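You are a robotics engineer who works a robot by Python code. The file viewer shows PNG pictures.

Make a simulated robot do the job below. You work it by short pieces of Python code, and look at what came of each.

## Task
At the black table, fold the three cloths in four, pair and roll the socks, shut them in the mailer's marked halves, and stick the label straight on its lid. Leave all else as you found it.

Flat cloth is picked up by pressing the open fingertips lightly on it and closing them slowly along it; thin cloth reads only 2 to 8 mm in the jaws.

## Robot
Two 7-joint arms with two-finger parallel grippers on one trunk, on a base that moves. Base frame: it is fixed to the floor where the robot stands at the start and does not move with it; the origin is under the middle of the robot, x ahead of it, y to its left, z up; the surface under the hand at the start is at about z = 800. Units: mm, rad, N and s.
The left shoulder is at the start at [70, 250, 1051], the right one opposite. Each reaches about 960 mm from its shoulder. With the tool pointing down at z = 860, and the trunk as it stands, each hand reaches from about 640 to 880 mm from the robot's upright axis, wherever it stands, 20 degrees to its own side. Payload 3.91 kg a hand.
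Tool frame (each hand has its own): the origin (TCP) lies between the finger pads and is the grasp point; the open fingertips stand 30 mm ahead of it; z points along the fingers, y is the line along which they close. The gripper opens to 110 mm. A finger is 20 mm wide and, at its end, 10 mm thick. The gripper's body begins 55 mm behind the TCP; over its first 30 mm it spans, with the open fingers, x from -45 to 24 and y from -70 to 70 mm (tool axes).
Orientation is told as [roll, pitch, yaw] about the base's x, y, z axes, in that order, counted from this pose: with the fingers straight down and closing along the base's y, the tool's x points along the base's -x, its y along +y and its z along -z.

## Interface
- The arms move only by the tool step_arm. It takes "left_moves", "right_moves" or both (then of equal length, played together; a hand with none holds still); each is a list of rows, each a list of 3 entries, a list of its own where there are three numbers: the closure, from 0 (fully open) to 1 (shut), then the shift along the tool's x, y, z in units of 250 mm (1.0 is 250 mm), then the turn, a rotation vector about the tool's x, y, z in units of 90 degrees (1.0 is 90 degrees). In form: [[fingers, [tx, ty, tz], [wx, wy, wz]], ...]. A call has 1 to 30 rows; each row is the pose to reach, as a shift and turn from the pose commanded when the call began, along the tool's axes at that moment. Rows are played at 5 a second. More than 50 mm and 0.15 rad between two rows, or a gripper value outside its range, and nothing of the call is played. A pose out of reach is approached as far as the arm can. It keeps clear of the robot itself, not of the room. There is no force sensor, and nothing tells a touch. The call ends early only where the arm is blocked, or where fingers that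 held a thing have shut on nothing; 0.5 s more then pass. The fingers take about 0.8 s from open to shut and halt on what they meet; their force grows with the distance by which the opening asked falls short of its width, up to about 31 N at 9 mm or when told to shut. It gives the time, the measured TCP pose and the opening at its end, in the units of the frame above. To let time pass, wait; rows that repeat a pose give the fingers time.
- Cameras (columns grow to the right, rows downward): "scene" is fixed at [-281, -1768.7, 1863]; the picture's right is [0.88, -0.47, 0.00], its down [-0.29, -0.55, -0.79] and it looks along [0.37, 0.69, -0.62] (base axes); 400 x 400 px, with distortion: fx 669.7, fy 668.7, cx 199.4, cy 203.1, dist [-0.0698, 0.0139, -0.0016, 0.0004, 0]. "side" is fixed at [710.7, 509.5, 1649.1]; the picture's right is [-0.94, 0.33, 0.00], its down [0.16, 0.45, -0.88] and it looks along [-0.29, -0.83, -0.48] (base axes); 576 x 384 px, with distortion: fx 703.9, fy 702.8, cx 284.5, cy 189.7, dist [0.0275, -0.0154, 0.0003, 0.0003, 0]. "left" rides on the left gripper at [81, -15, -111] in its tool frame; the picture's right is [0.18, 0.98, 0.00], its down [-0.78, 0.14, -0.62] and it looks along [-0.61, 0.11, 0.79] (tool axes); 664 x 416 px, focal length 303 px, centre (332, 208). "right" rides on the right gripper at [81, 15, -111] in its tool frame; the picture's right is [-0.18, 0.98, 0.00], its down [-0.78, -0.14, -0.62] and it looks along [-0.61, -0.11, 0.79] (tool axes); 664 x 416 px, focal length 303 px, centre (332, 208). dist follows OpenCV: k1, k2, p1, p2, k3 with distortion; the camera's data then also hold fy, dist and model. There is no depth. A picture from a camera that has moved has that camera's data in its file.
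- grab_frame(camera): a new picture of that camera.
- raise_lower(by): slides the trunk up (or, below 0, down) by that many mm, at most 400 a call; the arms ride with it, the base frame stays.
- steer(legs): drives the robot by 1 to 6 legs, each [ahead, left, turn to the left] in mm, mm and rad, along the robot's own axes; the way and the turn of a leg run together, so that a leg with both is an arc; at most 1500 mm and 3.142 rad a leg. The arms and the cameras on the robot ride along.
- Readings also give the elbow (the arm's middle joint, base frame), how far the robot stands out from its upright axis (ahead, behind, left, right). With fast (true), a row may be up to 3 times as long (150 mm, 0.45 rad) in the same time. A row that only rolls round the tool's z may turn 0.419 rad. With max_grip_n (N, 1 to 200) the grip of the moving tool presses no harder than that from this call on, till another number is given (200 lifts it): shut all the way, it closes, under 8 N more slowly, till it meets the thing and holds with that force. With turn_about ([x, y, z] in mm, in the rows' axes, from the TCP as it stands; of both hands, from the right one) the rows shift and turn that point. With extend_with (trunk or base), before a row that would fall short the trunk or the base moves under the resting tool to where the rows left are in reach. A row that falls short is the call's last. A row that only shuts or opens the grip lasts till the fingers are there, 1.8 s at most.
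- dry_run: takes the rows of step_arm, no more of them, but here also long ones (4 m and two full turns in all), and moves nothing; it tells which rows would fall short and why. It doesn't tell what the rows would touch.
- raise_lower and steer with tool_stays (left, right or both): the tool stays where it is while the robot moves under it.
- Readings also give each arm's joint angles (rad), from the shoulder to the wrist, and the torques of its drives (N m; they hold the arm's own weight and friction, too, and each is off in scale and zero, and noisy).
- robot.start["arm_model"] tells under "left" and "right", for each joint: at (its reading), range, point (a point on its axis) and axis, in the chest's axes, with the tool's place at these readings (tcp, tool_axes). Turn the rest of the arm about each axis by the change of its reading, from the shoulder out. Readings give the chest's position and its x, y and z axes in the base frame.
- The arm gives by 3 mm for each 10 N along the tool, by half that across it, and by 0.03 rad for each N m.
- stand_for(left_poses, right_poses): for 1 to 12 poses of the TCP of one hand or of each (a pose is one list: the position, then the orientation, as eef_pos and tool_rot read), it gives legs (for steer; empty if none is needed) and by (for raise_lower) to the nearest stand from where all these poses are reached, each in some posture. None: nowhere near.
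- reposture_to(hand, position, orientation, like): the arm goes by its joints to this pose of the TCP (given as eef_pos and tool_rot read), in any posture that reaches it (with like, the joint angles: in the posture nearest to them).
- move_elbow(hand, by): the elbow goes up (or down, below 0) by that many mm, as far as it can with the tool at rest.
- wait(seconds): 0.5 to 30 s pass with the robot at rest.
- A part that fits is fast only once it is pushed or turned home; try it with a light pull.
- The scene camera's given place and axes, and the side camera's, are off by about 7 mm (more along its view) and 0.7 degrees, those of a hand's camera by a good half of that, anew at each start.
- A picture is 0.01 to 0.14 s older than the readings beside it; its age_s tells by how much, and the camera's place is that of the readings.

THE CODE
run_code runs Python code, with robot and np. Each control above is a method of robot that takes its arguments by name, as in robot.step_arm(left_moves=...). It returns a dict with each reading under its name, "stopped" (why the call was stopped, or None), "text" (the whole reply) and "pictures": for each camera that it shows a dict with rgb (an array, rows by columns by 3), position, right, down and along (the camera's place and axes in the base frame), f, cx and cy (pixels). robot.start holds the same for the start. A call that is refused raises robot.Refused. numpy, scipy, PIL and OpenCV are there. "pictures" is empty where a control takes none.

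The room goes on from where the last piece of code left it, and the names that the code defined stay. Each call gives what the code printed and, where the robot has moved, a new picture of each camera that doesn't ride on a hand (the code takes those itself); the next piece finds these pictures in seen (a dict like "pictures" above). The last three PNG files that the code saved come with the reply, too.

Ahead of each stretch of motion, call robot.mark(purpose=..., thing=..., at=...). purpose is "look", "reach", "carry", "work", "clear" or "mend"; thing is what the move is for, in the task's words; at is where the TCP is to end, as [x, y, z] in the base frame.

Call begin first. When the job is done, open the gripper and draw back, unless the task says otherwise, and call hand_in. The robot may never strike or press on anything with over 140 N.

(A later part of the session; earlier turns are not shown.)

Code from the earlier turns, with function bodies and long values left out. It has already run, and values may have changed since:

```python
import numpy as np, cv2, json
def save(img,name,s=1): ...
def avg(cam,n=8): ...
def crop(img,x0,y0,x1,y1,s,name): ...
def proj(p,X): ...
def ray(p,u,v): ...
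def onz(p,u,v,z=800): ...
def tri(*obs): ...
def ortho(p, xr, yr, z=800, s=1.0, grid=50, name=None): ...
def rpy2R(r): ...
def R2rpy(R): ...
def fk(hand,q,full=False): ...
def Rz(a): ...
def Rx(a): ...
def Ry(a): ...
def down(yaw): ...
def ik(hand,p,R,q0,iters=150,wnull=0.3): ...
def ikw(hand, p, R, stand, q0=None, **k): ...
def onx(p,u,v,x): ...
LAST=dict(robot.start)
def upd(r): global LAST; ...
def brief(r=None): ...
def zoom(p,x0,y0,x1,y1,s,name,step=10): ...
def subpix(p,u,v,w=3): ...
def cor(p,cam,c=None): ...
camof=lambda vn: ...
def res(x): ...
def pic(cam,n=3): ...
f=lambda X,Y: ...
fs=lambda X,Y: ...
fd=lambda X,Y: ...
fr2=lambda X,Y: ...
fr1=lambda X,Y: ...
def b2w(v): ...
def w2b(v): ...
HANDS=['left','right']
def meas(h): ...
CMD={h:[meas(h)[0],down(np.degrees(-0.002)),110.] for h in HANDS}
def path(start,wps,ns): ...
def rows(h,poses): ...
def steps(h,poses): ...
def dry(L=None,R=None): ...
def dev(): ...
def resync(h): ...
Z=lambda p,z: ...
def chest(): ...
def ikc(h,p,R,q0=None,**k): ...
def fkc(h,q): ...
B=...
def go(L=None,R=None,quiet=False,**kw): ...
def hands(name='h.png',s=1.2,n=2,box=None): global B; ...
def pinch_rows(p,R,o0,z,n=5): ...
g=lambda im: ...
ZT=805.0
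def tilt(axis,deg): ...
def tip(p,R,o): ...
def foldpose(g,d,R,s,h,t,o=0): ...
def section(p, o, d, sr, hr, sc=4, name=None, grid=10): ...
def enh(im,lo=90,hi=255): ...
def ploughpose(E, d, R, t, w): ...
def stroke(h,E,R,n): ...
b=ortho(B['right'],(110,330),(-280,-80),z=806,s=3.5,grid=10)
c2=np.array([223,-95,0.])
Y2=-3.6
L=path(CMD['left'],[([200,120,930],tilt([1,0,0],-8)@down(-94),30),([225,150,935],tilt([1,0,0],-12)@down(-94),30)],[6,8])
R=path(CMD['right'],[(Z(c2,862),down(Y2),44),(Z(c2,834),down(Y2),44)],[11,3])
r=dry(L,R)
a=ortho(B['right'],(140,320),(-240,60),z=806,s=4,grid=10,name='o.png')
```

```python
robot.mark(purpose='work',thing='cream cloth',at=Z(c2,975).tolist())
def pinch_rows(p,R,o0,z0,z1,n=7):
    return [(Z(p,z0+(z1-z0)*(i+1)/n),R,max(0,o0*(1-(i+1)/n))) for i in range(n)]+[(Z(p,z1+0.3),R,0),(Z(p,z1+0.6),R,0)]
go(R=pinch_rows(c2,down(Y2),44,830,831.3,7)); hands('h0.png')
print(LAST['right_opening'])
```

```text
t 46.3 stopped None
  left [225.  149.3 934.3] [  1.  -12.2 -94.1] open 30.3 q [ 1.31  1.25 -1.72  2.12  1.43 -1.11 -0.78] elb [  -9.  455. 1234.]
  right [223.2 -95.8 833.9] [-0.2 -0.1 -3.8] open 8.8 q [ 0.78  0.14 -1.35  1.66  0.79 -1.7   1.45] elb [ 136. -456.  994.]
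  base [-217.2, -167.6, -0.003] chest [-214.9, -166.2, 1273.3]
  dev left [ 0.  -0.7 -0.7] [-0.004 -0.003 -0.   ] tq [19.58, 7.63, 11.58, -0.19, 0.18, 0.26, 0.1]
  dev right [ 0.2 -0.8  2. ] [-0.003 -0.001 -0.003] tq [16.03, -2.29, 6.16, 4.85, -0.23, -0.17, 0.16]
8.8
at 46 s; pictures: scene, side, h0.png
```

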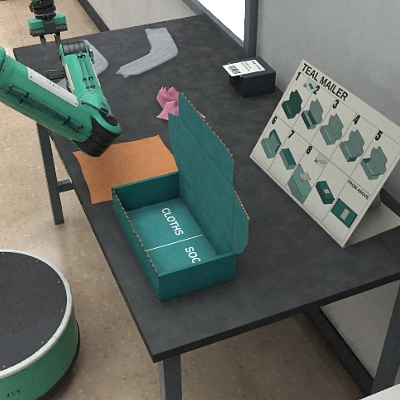

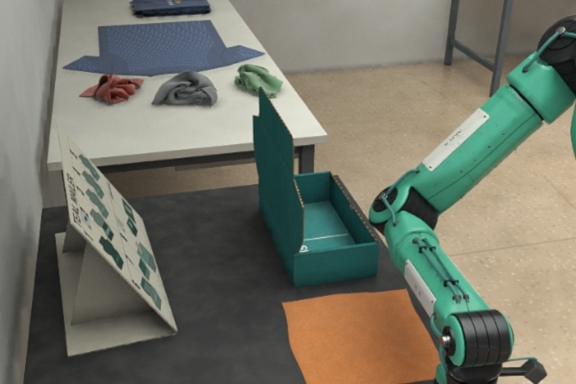

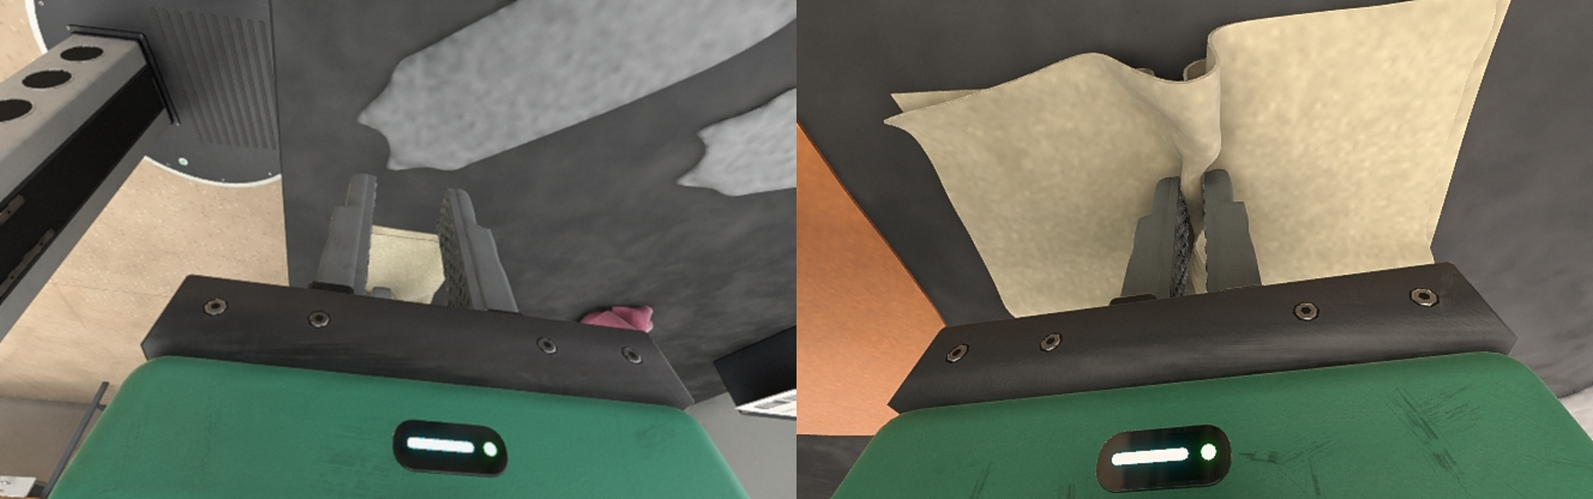

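```python
go(R=path(CMD['right'],[(Z(c2,845),down(Y2),0),(Z(c2,885),down(Y2),0)],[2,3])); hands('h0.png')
```

```text
t 47.6 stopped None
  left [225.2 149.2 934.3] [  1.  -12.2 -94.1] open 30.3 q [ 1.31  1.25 -1.72  2.12  1.43 -1.11 -0.78] elb [  -9.  455. 1234.]
  right [223.2 -95.8 885.3] [-0.2 -0.1 -3.8] open 8.8 q [ 0.84  0.14 -1.31  1.74  0.86 -1.79  1.49] elb [ 151. -455. 1011.]
  base [-217.1, -167.6, -0.003] chest [-214.4, -166.2, 1273.6]
  dev left [ 0.2 -0.8 -0.7] [-0.004 -0.003 -0.   ] tq [18.93, 7.91, 11.17, 0.01, 0.11, 0.27, 0.11]
  dev right [ 0.2 -0.8  0.3] [-0.003 -0.001 -0.003] tq [18.51, -4.09, 7.95, 5.34, 0.05, -0.15, 0.08]
at 48 s; pictures: scene, side, h0.png
```

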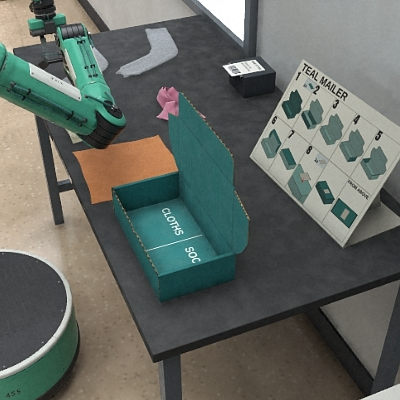

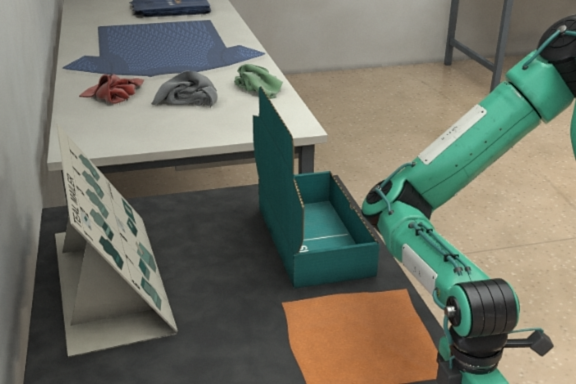

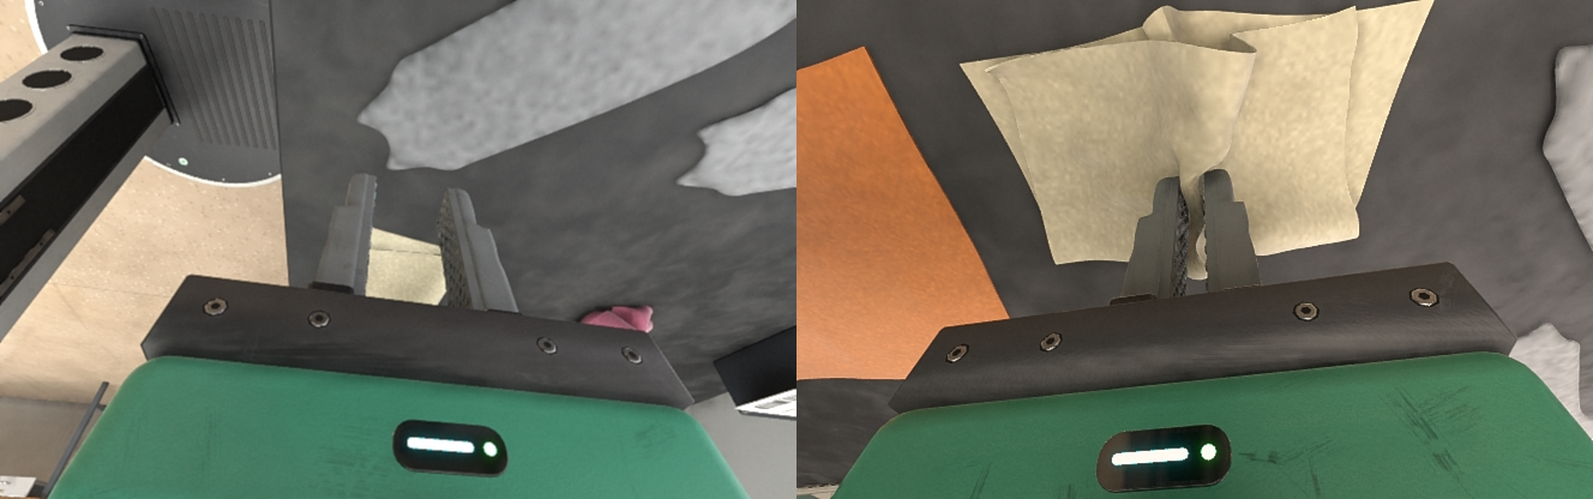

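```python
p=pic('right',6); q=pic('left',6)
ortho(p,(120,320),(-240,60),z=805,s=4,grid=10,name='o.png')
save(np.hstack([enh(p['rgb'][0:260,120:545],60),enh(cv2.resize(q['rgb'][170:270,290:390],(260,260),interpolation=cv2.INTER_CUBIC),60)]),'z.png',2.4)
zoom(pic('scene',4),20,70,150,170,8,'z2.png');
```

```text
at 48 s; pictures: o.png, z.png, z2.png
```

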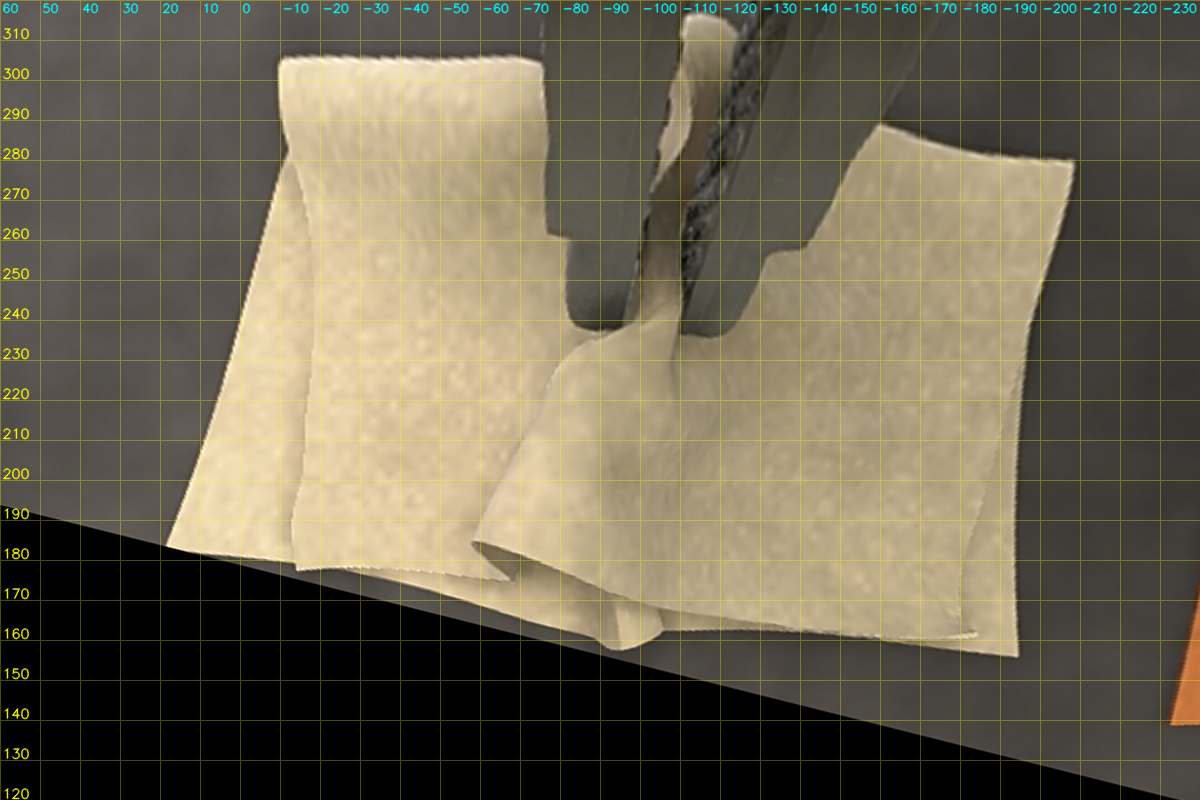

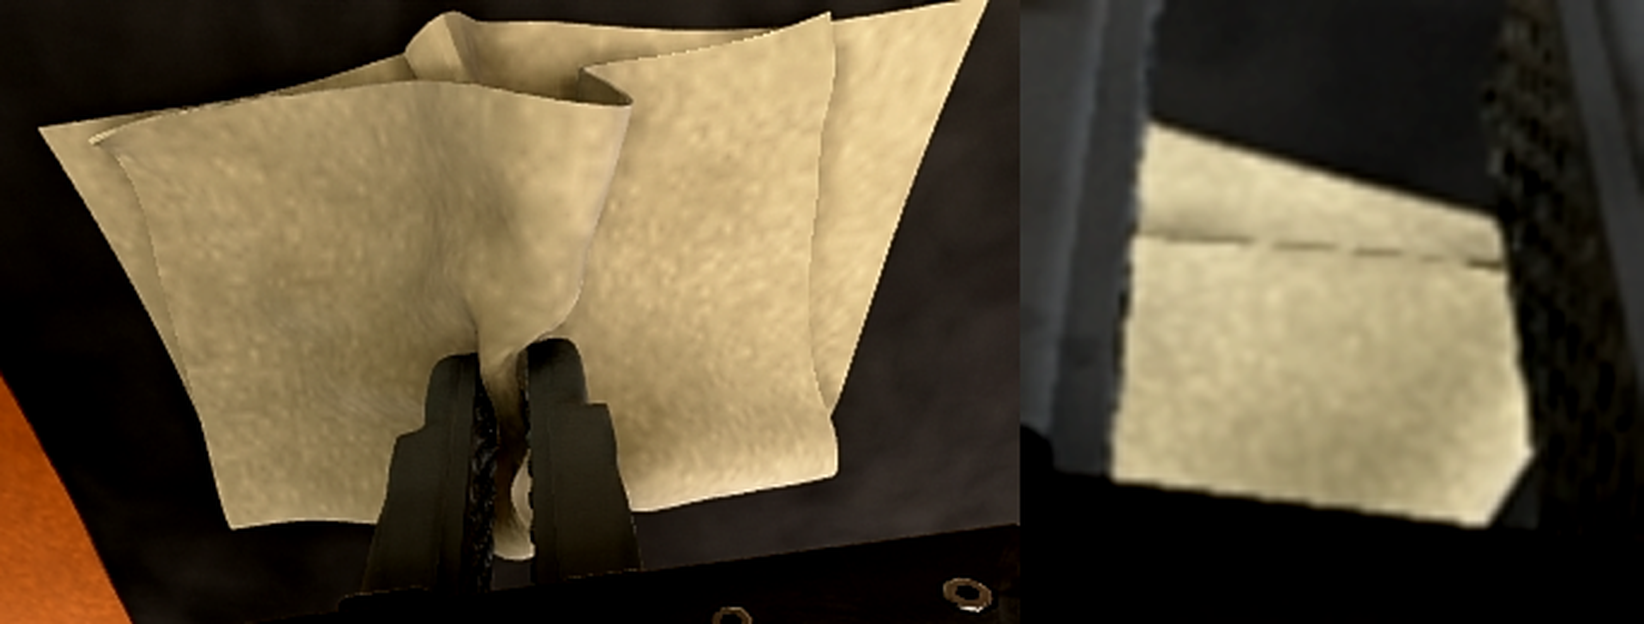

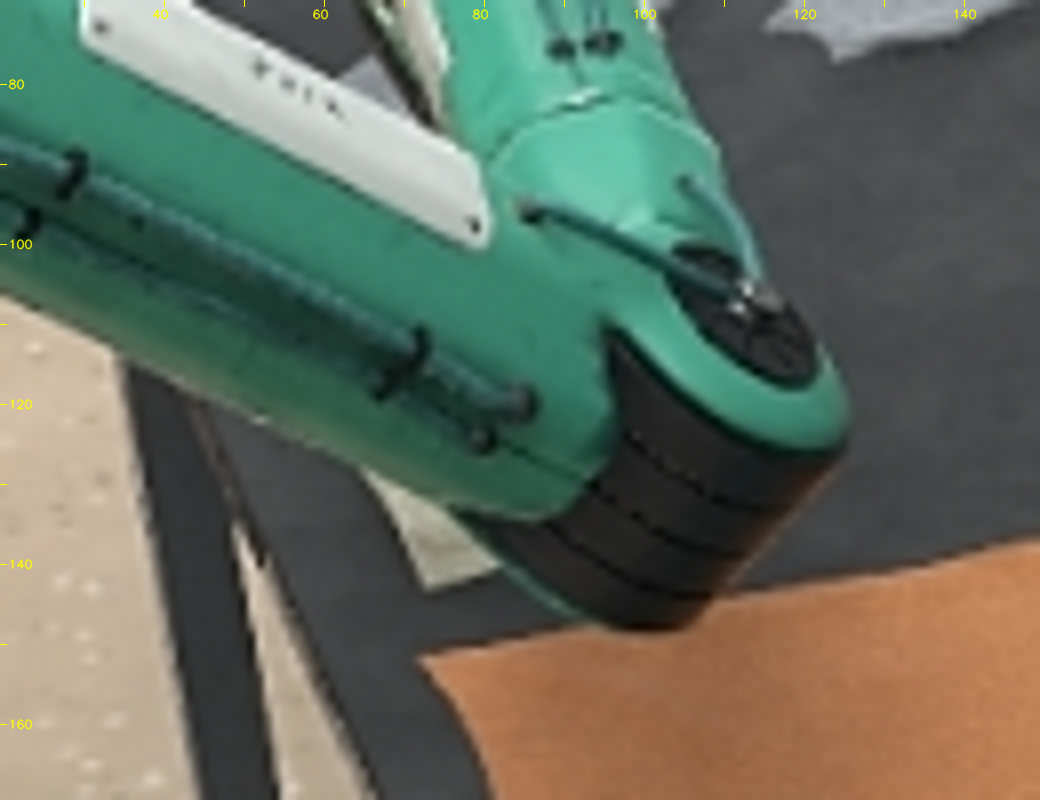

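```python
robot.mark(purpose='mend',thing='cream cloth',at=[222,-70,838])
c3=np.array([222,-70,0.])
R=path(CMD['right'],[(Z(c3,840),down(Y2),0),(Z(c3,839),down(Y2),26)],[4,2])
go(R=R,quiet=True)
robot.mark(purpose='reach',thing='cream cloth',at=[262,-175,835])
R=path(CMD['right'],[(Z(c3,875),down(Y2+15),28),([245,-150,930],down(86),30)],[2,10])
r=dry(R=R)
go(R=R); hands()
ortho(B['right'],(120,320),(-240,60),z=805,s=4,grid=10,name='o.png');
```

```text
R 12 (np.float64(20.6), np.float64(0.131))
every row is in reach
t 52.6 stopped None
  left [225.1 149.2 934.6] [  1.  -12.2 -94.1] open 30.3 q [ 1.35  1.25 -1.77  2.12  1.43 -1.1  -0.78] elb [  -8.  455. 1238.]
  right [ 245.2 -151.1  930.1] [ 0.2  0.3 86. ] open 28.7 q [ 1.12  0.3  -1.48  1.85  1.14 -1.64  0.01] elb [ 200. -519. 1105.]
  base [-217.1, -167.6, -0.003] chest [-214.1, -166.6, 1273.2]
  dev left [ 0.1 -0.8 -0.4] [-0.004 -0.003 -0.   ] tq [17.63, 7.0, 11.6, -0.28, 0.17, 0.25, 0.13]
  dev right [ 0.2 -1.1  0.1] [-0.005  0.003  0.   ] tq [20.34, -2.04, 8.76, 3.08, -0.19, -0.16, 0.14]
at 53 s; pictures: scene, side, h.png, o.png
```

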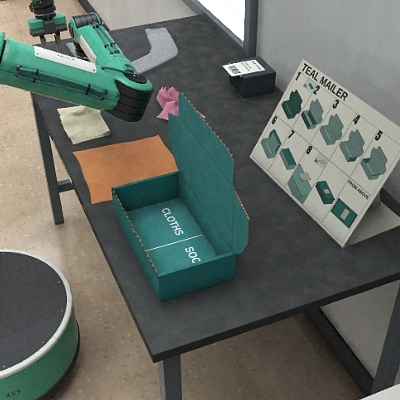

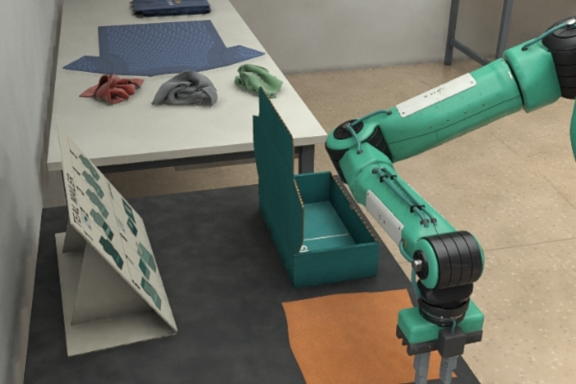

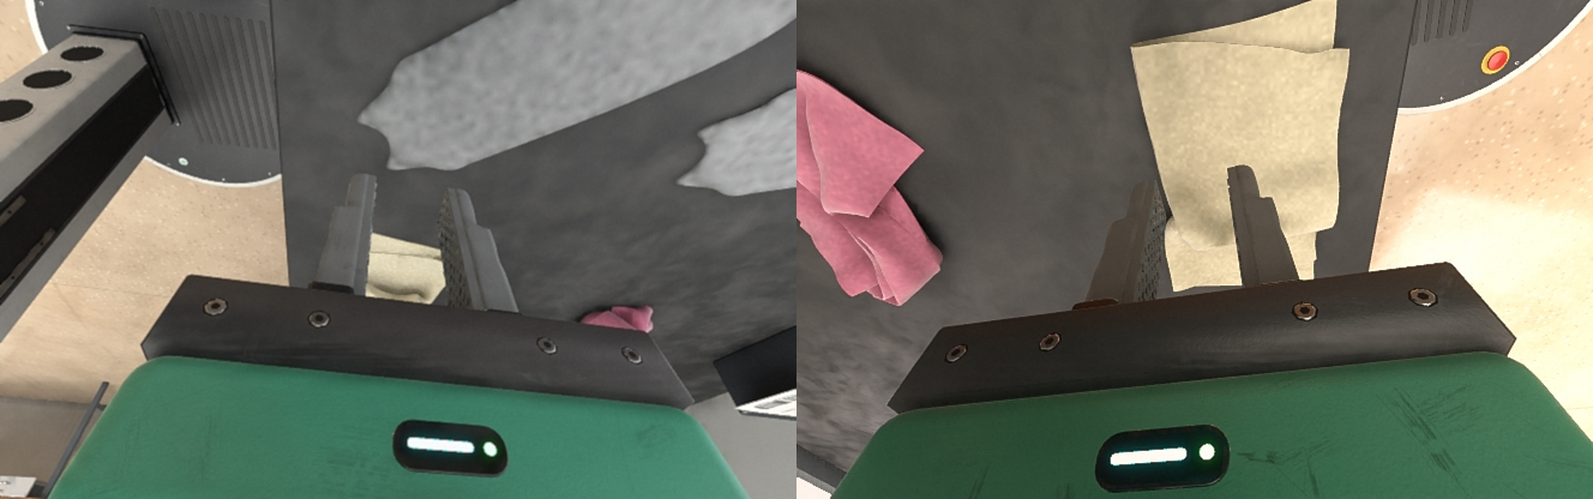

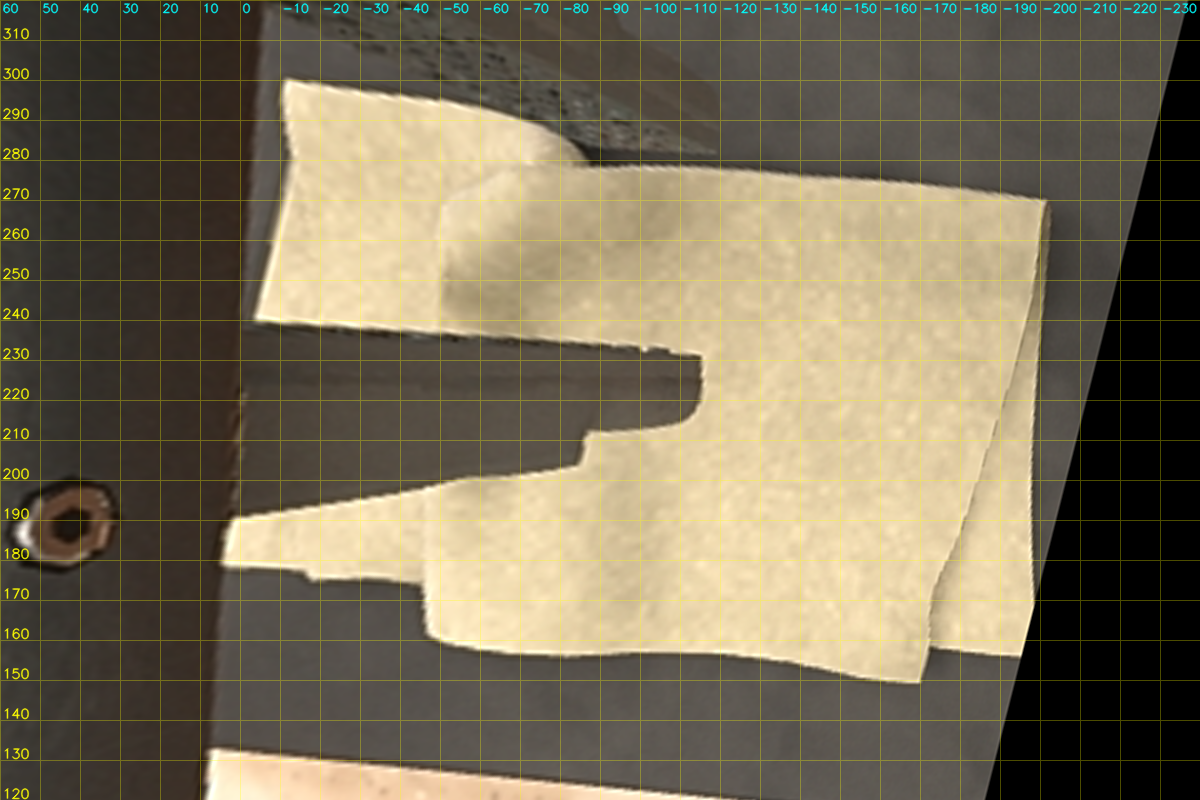

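```python
robot.mark(purpose='mend',thing='cream cloth',at=[169,-192,833])
gL=np.array([192,3,0.]); gR=np.array([169,-192,0.])
L=path(CMD['left'],[(Z(gL,872),down(-104),30)],[7]); R=path(CMD['right'],[(Z(gR,872),down(87),30)],[7])
go(L,R); hands()
a=ortho(B['left'],(130,310),(-100,60),z=804,s=4,grid=10); b=ortho(B['right'],(130,310),(-250,-90),z=804,s=4,grid=10)
save(np.hstack([a,b]),'o.png')
```

```text
t 54.5 stopped None
  left [191.5   2.4 872.1] [ 1.000e-01 -4.000e-01 -1.038e+02] open 30.3 q [ 1.25  0.79 -1.84  2.14  1.09 -1.28 -0.35] elb [ 131.  352. 1175.]
  right [ 169.  -193.5  872.4] [ 0.4  0.3 86.9] open 28.7 q [ 0.99  0.42 -1.58  2.03  0.99 -1.59  0.09] elb [ 163. -564. 1070.]
  base [-217.1, -167.6, -0.003] chest [-214.4, -167.0, 1273.7]
  dev left [-0.5 -0.6  0.1] [-0.007 -0.     0.004] tq [24.45, 6.3, 11.03, 1.34, 0.11, 0.26, 0.12]
  dev right [ 0.  -1.5  0.4] [-0.005  0.007 -0.001] tq [17.86, -0.86, 7.92, 4.34, 0.03, -0.05, 0.1]
at 55 s; pictures: scene, side, h.png, o.png
```

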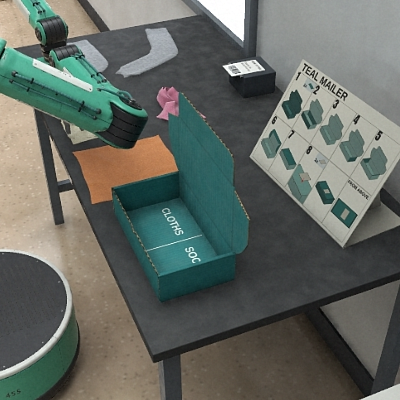

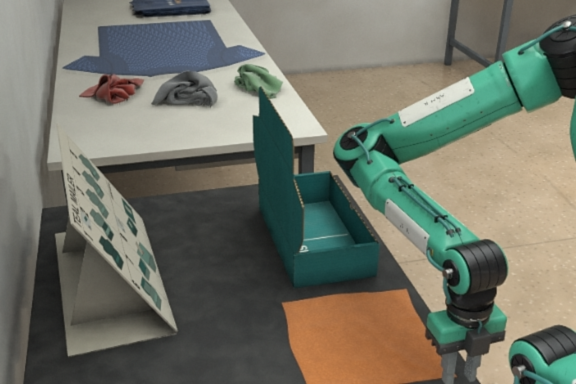

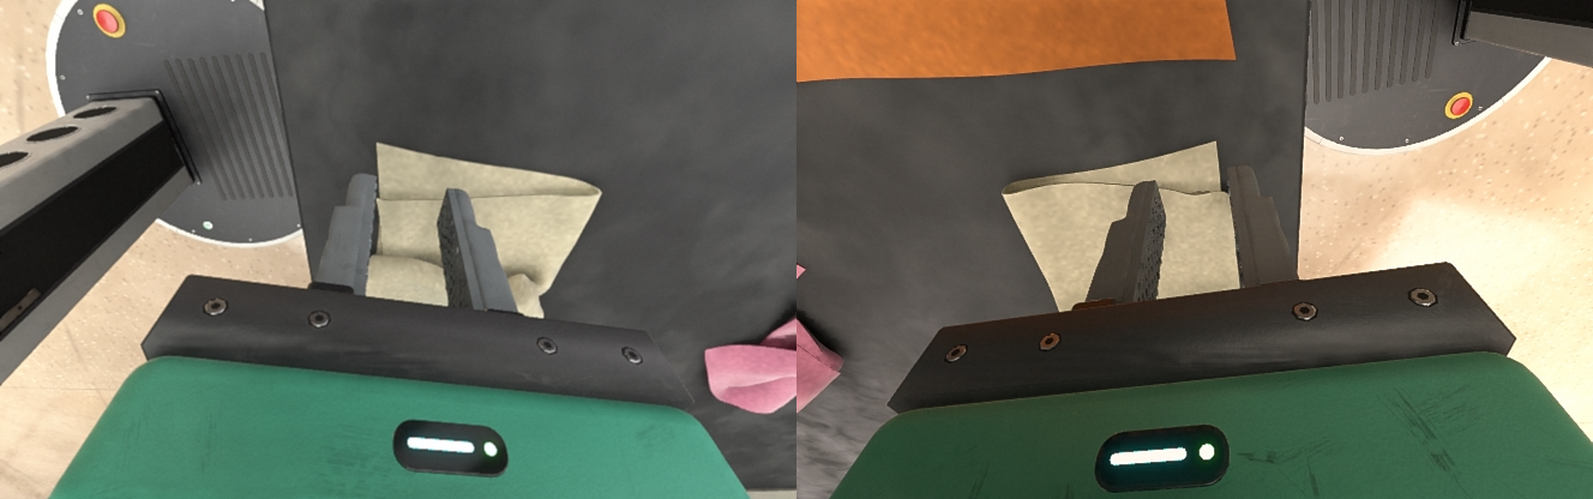

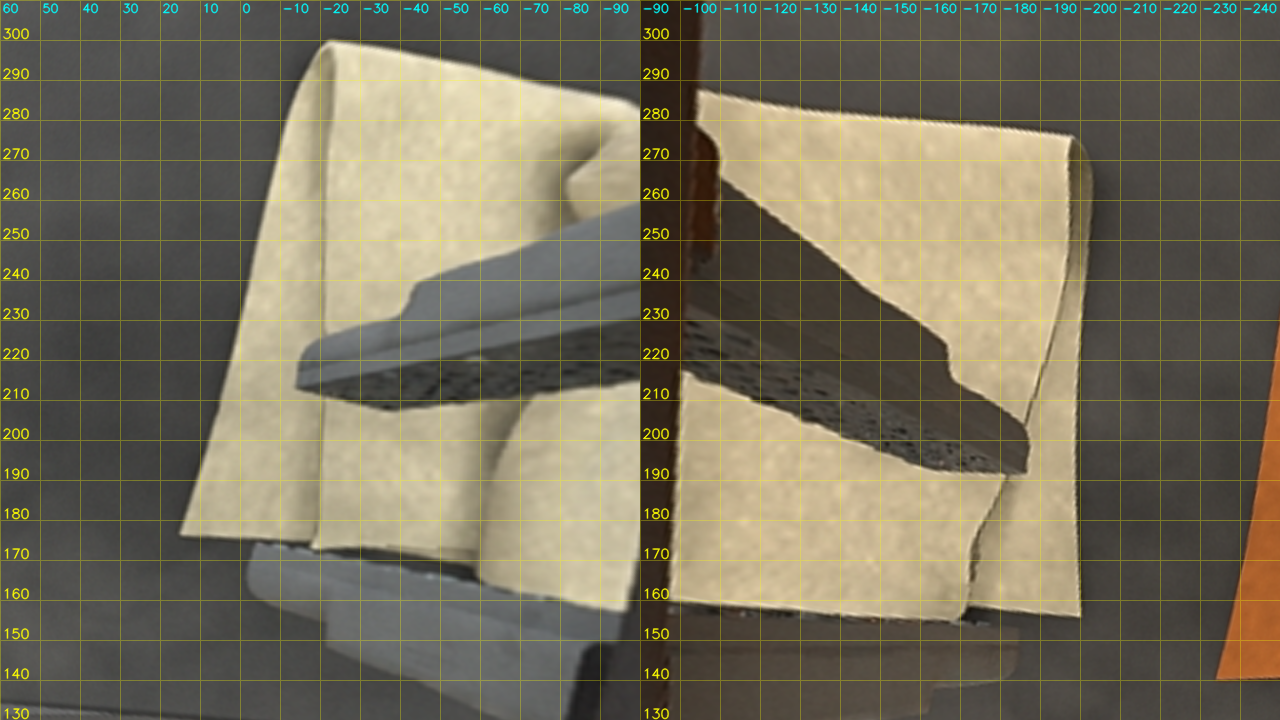

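```python
gL=np.array([186.5,-1,0.]); gR=np.array([168.5,-194,0.])
L=path(CMD['left'],[(Z(gL,840),down(-100),30),(Z(gL,831),down(-100),30)],[2,2]); R=path(CMD['right'],[(Z(gR,840),down(87),30),(Z(gR,830),down(87),30)],[2,2])
go(L,R); hands('h0.png',s=2.5,box=(180,60,480,260))
ok=all(meas(h)[0][2]-CMD[h][0][2]>1.2 for h in HANDS)
if ok:
    zl=meas('left')[0][2]; zr=meas('right')[0][2]
    go(pinch_rows(gL,down(-100),30,831,zl-2.5,5),pinch_rows(gR,down(87),30,830,zr-2.5,5)); hands('h.png',s=2.5,box=(180,60,480,260))
```

```text
t 55.8 stopped None
  left [186.2  -3.1 834. ] [ 4.000e-01 -1.000e-01 -1.002e+02] open 30.3 q [ 1.17  0.76 -1.86  2.09  1.   -1.25 -0.28] elb [ 130.  342. 1151.]
  right [ 168.6 -195.1  833.5] [-0.1  0.1 87. ] open 28.6 q [ 0.94  0.42 -1.62  1.97  0.92 -1.52  0.06] elb [ 152. -564. 1055.]
  base [-217.1, -167.6, -0.003] chest [-215.6, -167.3, 1274.1]
  dev left [-0.3 -2.1  3. ] [-0.003 -0.007 -0.004] tq [21.85, 6.43, 7.94, 0.57, 0.12, 0.37, 0.17]
  dev right [ 0.1 -1.1  3.5] [-0.002 -0.002 -0.   ] tq [14.37, 0.97, 4.89, 2.35, -0.21, 0.18, 0.17]
t 58.6 stopped None
  left [186.6  -3.2 834. ] [   0.4    0.  -100. ] open 2.6 q [ 1.17  0.76 -1.86  2.09  1.   -1.25 -0.27] elb [ 130.  342. 1150.]
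  right [ 168.4 -195.1  833.7] [ 0.1  0.  87.1] open 1.5 q [ 0.94  0.42 -1.62  1.97  0.92 -1.52  0.06] elb [ 152. -565. 1054.]
  base [-217.1, -167.6, -0.003] chest [-214.7, -167.6, 1273.9]
  dev left [ 0.1 -2.2  1.9] [-0.001 -0.007  0.   ] tq [21.34, 6.82, 8.35, 0.91, 0.22, 0.14, 0.09]
  dev right [-0.1 -1.1  2.1] [0.    0.002 0.002] tq [16.45, -0.07, 5.94, 3.51, -0.18, -0.21, 0.05]
at 59 s; pictures: scene, side, h0.png, h.png
```

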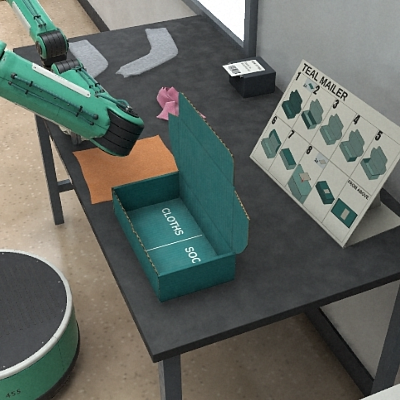

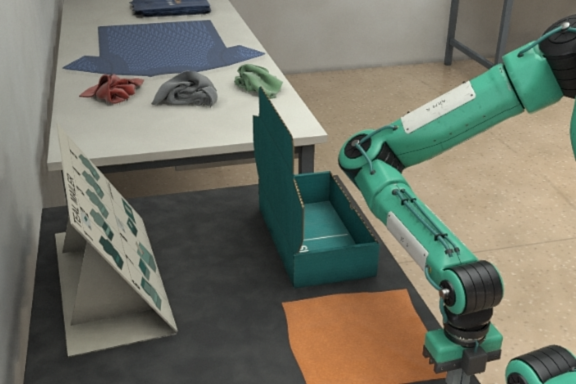

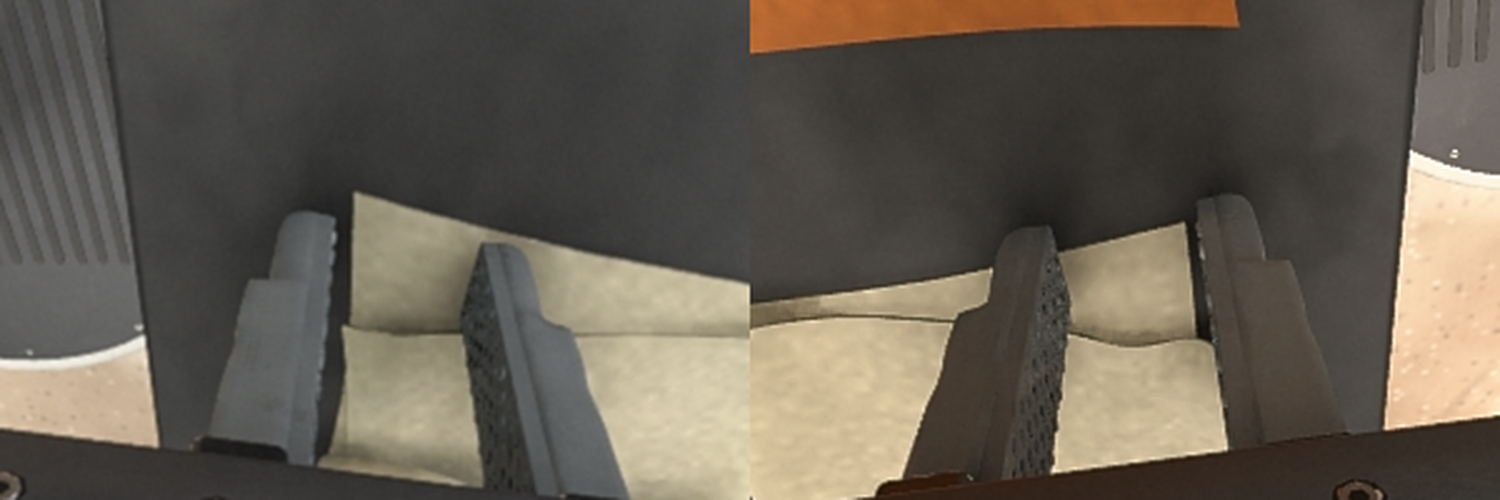

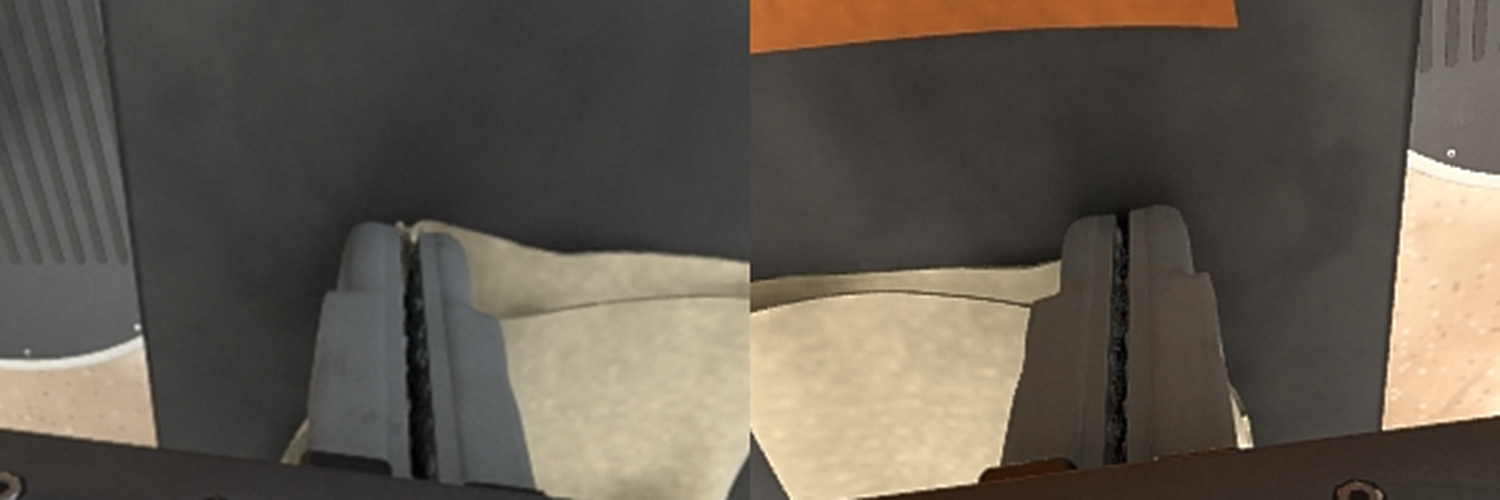

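```python
robot.mark(purpose='mend',thing='cream cloth',at=[135,-210,1085])
YC=-4.2; ex=Rz(YC)@[1,0,0]; ey=Rz(YC)@[0,1,0]
def pair(c,h,t,sp,o=0,yaw=None,lean=(0,0),zt=None):
    # two hands side by side; c centre of the fingertips; t>0: fingers point away from the robot
    yaw=YC if yaw is None else yaw; e1=Rz(yaw)@[1,0,0]; e2=Rz(yaw)@[0,1,0]; zt=ZT if zt is None else zt
    T=tilt(e2,-t)
    return (tip(Z(c,zt+h)+e2*sp/2,T@tilt(e1,-lean[0])@down(yaw-90),o),tip(Z(c,zt+h)-e2*sp/2,T@tilt(e1,lean[1])@down(yaw+90),o))
def both(wps,ns):
    return path(CMD['left'],[w[0] for w in wps],ns),path(CMD['right'],[w[1] for w in wps],ns)
L,R=both([pair([180,-98],25,0,198),pair([195,-98],130,8,218),pair([165,-97],250,18,226)],[2,5,6])
r=dry(L,R)
if 'every row' in r['text']:
    go(L,R); hands(); zoom(pic('scene',4),0,0,190,190,5,'z2.png')
```

```text
L 13 (np.float64(22.7), np.float64(0.051))
R 13 (np.float64(22.5), np.float64(0.029))
left hand would fall short: row 13 (row 13: joint 4 at its end (1 is at the shoulder); short by 23.0 mm and 0.035 rad; the last pose is in reach with the trunk moved by 100.0 mm; with extend_with the robot looks for a place from which the rows are in reach)
at 59 s; pictures: scene, side
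```

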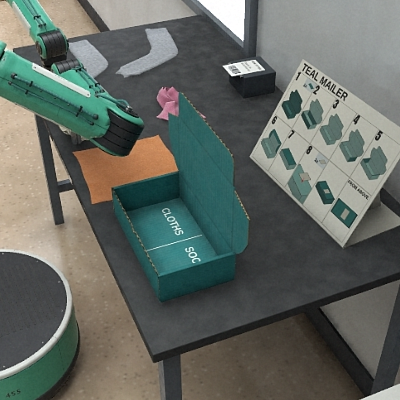

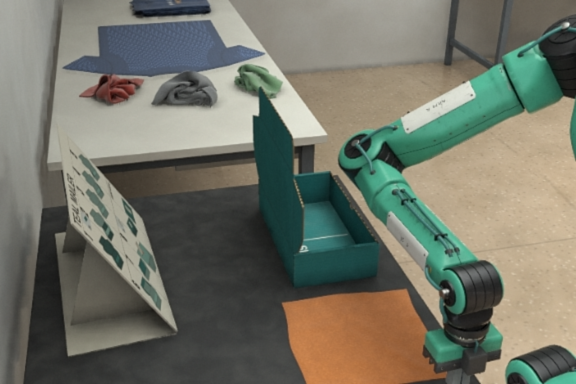

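```python
L,R=both([pair([180,-98],25,0,198),pair([195,-98],130,2,218),pair([180,-97],245,5,226)],[2,5,6])
r=dry(L,R)
if 'every row' in r['text']:
    go(L,R); hands(); zoom(pic('scene',4),0,0,190,190,5,'z2.png')
```

```text
L 13 (np.float64(22.9), np.float64(0.051))
R 13 (np.float64(22.7), np.float64(0.01))
every row is in reach
t 61.8 stopped None
  left [ 185.9   15.5 1080.3] [  4.5  -0.2 -94.4] open 2.6 q [ 1.58  0.9  -1.58  2.39  1.49 -1.55 -0.16] elb [ 115.  383. 1275.]
  right [ 169.7 -209.8 1080.2] [-4.9  0.3 86. ] open 1.5 q [ 1.43  0.44 -1.44  2.26  1.43 -1.74  0.3 ] elb [ 219. -570. 1223.]
  base [-217.1, -167.6, -0.003] chest [-214.5, -167.3, 1273.0]
  dev left [ 0.2 -0.4  0.4] [-0.002  0.009 -0.003] tq [23.17, 2.42, 10.53, -2.12, -0.09, -0.02, 0.06]
  dev right [ 0.6 -0.3  0.3] [-0.006  0.003  0.004] tq [19.27, -0.54, 7.82, -0.4, -0.09, -0.25, 0.1]
at 63 s; pictures: scene, side, h.png, z2.png
```

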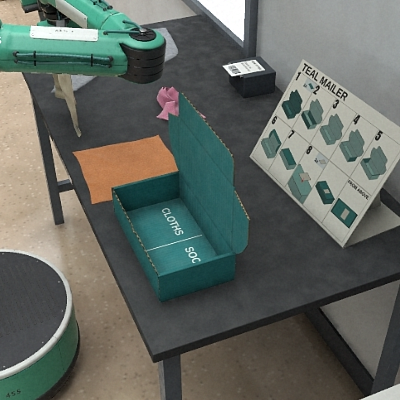

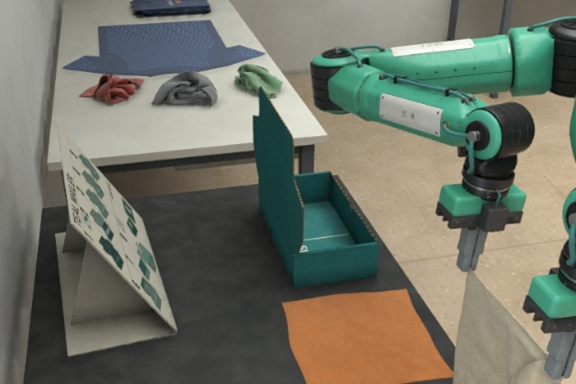

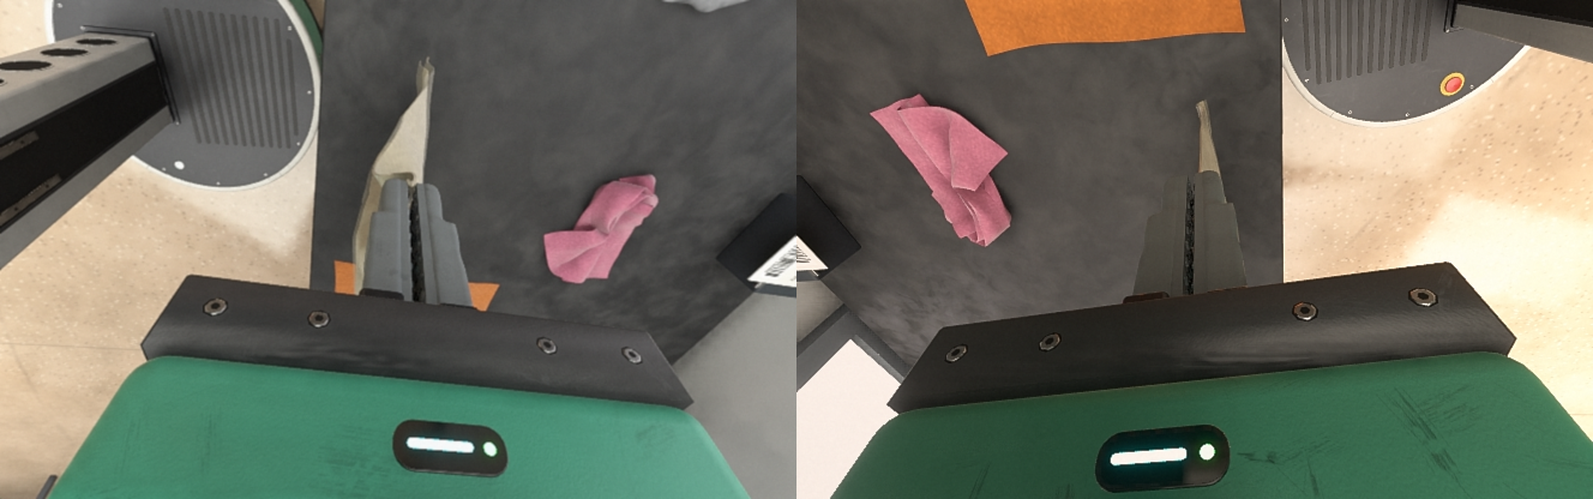

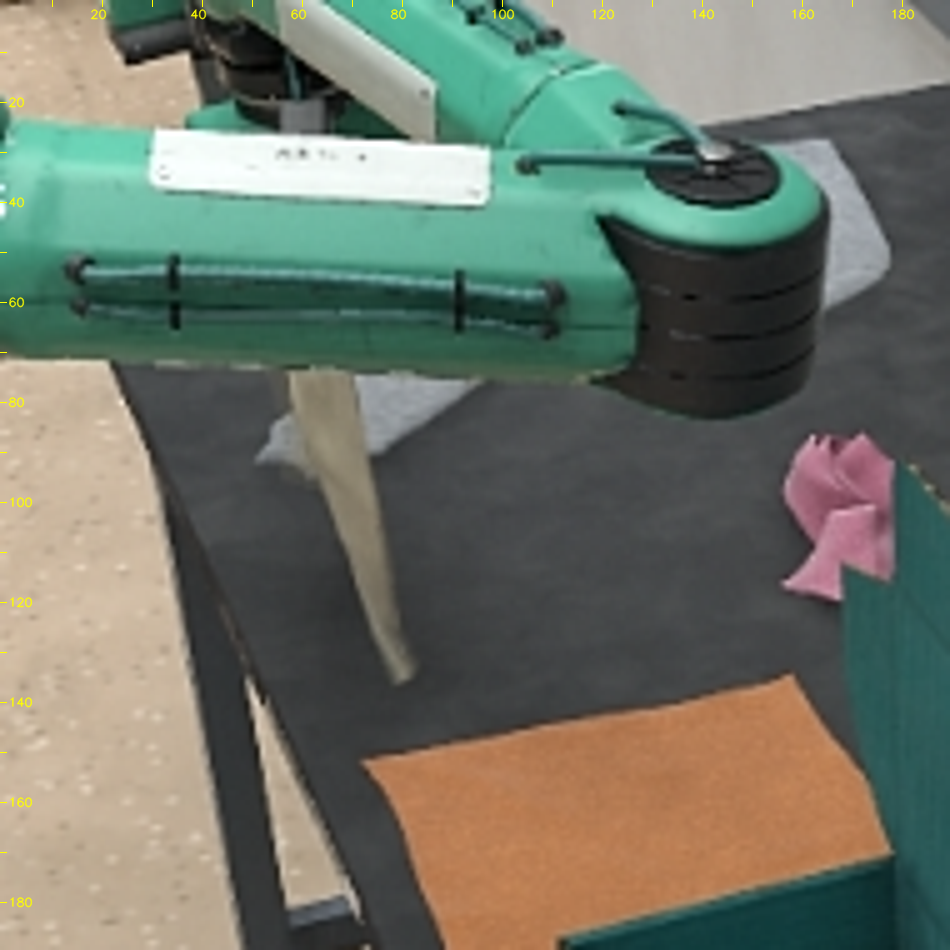

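```python
Sc=pic('scene',4); Dc=pic('side',4); B={h:pic(h,4) for h in HANDS}
print(tri((Sc,80,136),(B['right'],338,84)))
def onplane(p,u,v,o,n):
    d=ray(p,u,v); return (p['position']+d*((np.array(o)-p['position'])@n)/(d@n)).round(1)
print(onplane(B['left'],354,50,[185,30,0],ey))
a=zoom(B['left'],280,30,400,250,4,None); b=zoom(B['right'],280,30,400,250,4,None); c=zoom(Dc,420,164,576,384,4,None)
save(np.hstack([a,b,c]),'z.png')
```

```text
(array([ 188.7, -182.6,  807.9]), [3.9, 3.9])
[229.2  26.8 807.3]
at 65 s; pictures: z.png
```

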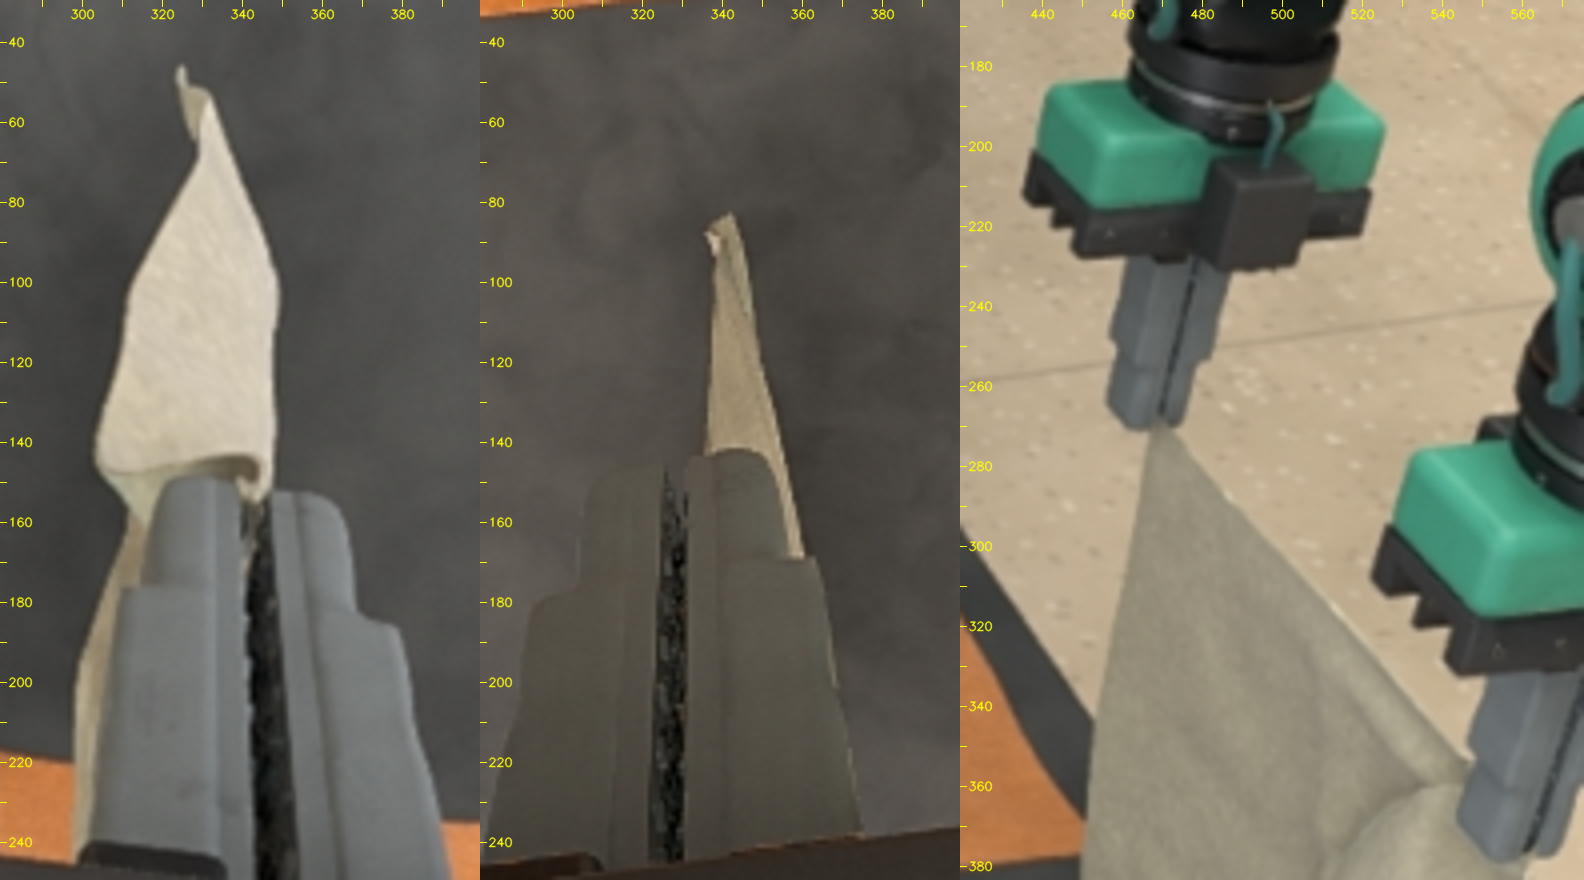

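```python
robot.mark(purpose='work',thing='cream cloth',at=[215,-212,845])
c0=np.array([180,-97,0.])
L,R=both([pair(c0+6*ex,226,4,229),pair(c0+42*ex,207,0,230),pair(c0+140*ex,110,0,230)],[3,4,7])
r=dry(L,R)
if 'every row' in r['text']:
    go(L,R); hands()
    a=ortho(B['left'],(130,370),(-120,80),z=804,s=3.5,grid=10); b=ortho(B['right'],(130,370),(-280,-80),z=804,s=3.5,grid=10)
    save(np.hstack([a,b]),'o.png')
```

```text
L 14 (np.float64(25.1), np.float64(0.017))
R 14 (np.float64(25.1), np.float64(0.017))
every row is in reach
t 68.7 stopped None
  left [328.1   6.5 945. ] [  0.   -0.2 -94.1] open 2.6 q [ 1.38  0.72 -1.68  1.85  1.36 -1.38 -0.48] elb [ 159.  331. 1211.]
  right [ 311.4 -223.   944.8] [ 0.2  0.  85.8] open 1.5 q [ 1.27  0.46 -1.56  1.79  1.28 -1.51 -0.16] elb [ 202. -578. 1166.]
  base [-217.1, -167.6, -0.003] chest [-213.0, -167.6, 1273.1]
  dev left [ 0.1 -0.9  0. ] [-0.003  0.     0.002] tq [30.59, 6.42, 13.01, -0.75, -0.08, -0.18, 0.13]
  dev right [ 0.2 -1.1 -0.2] [ 0.     0.004 -0.   ] tq [22.39, 0.83, 9.06, 1.82, -0.12, -0.46, 0.19]
at 69 s; pictures: scene, side, h.png, o.png
```

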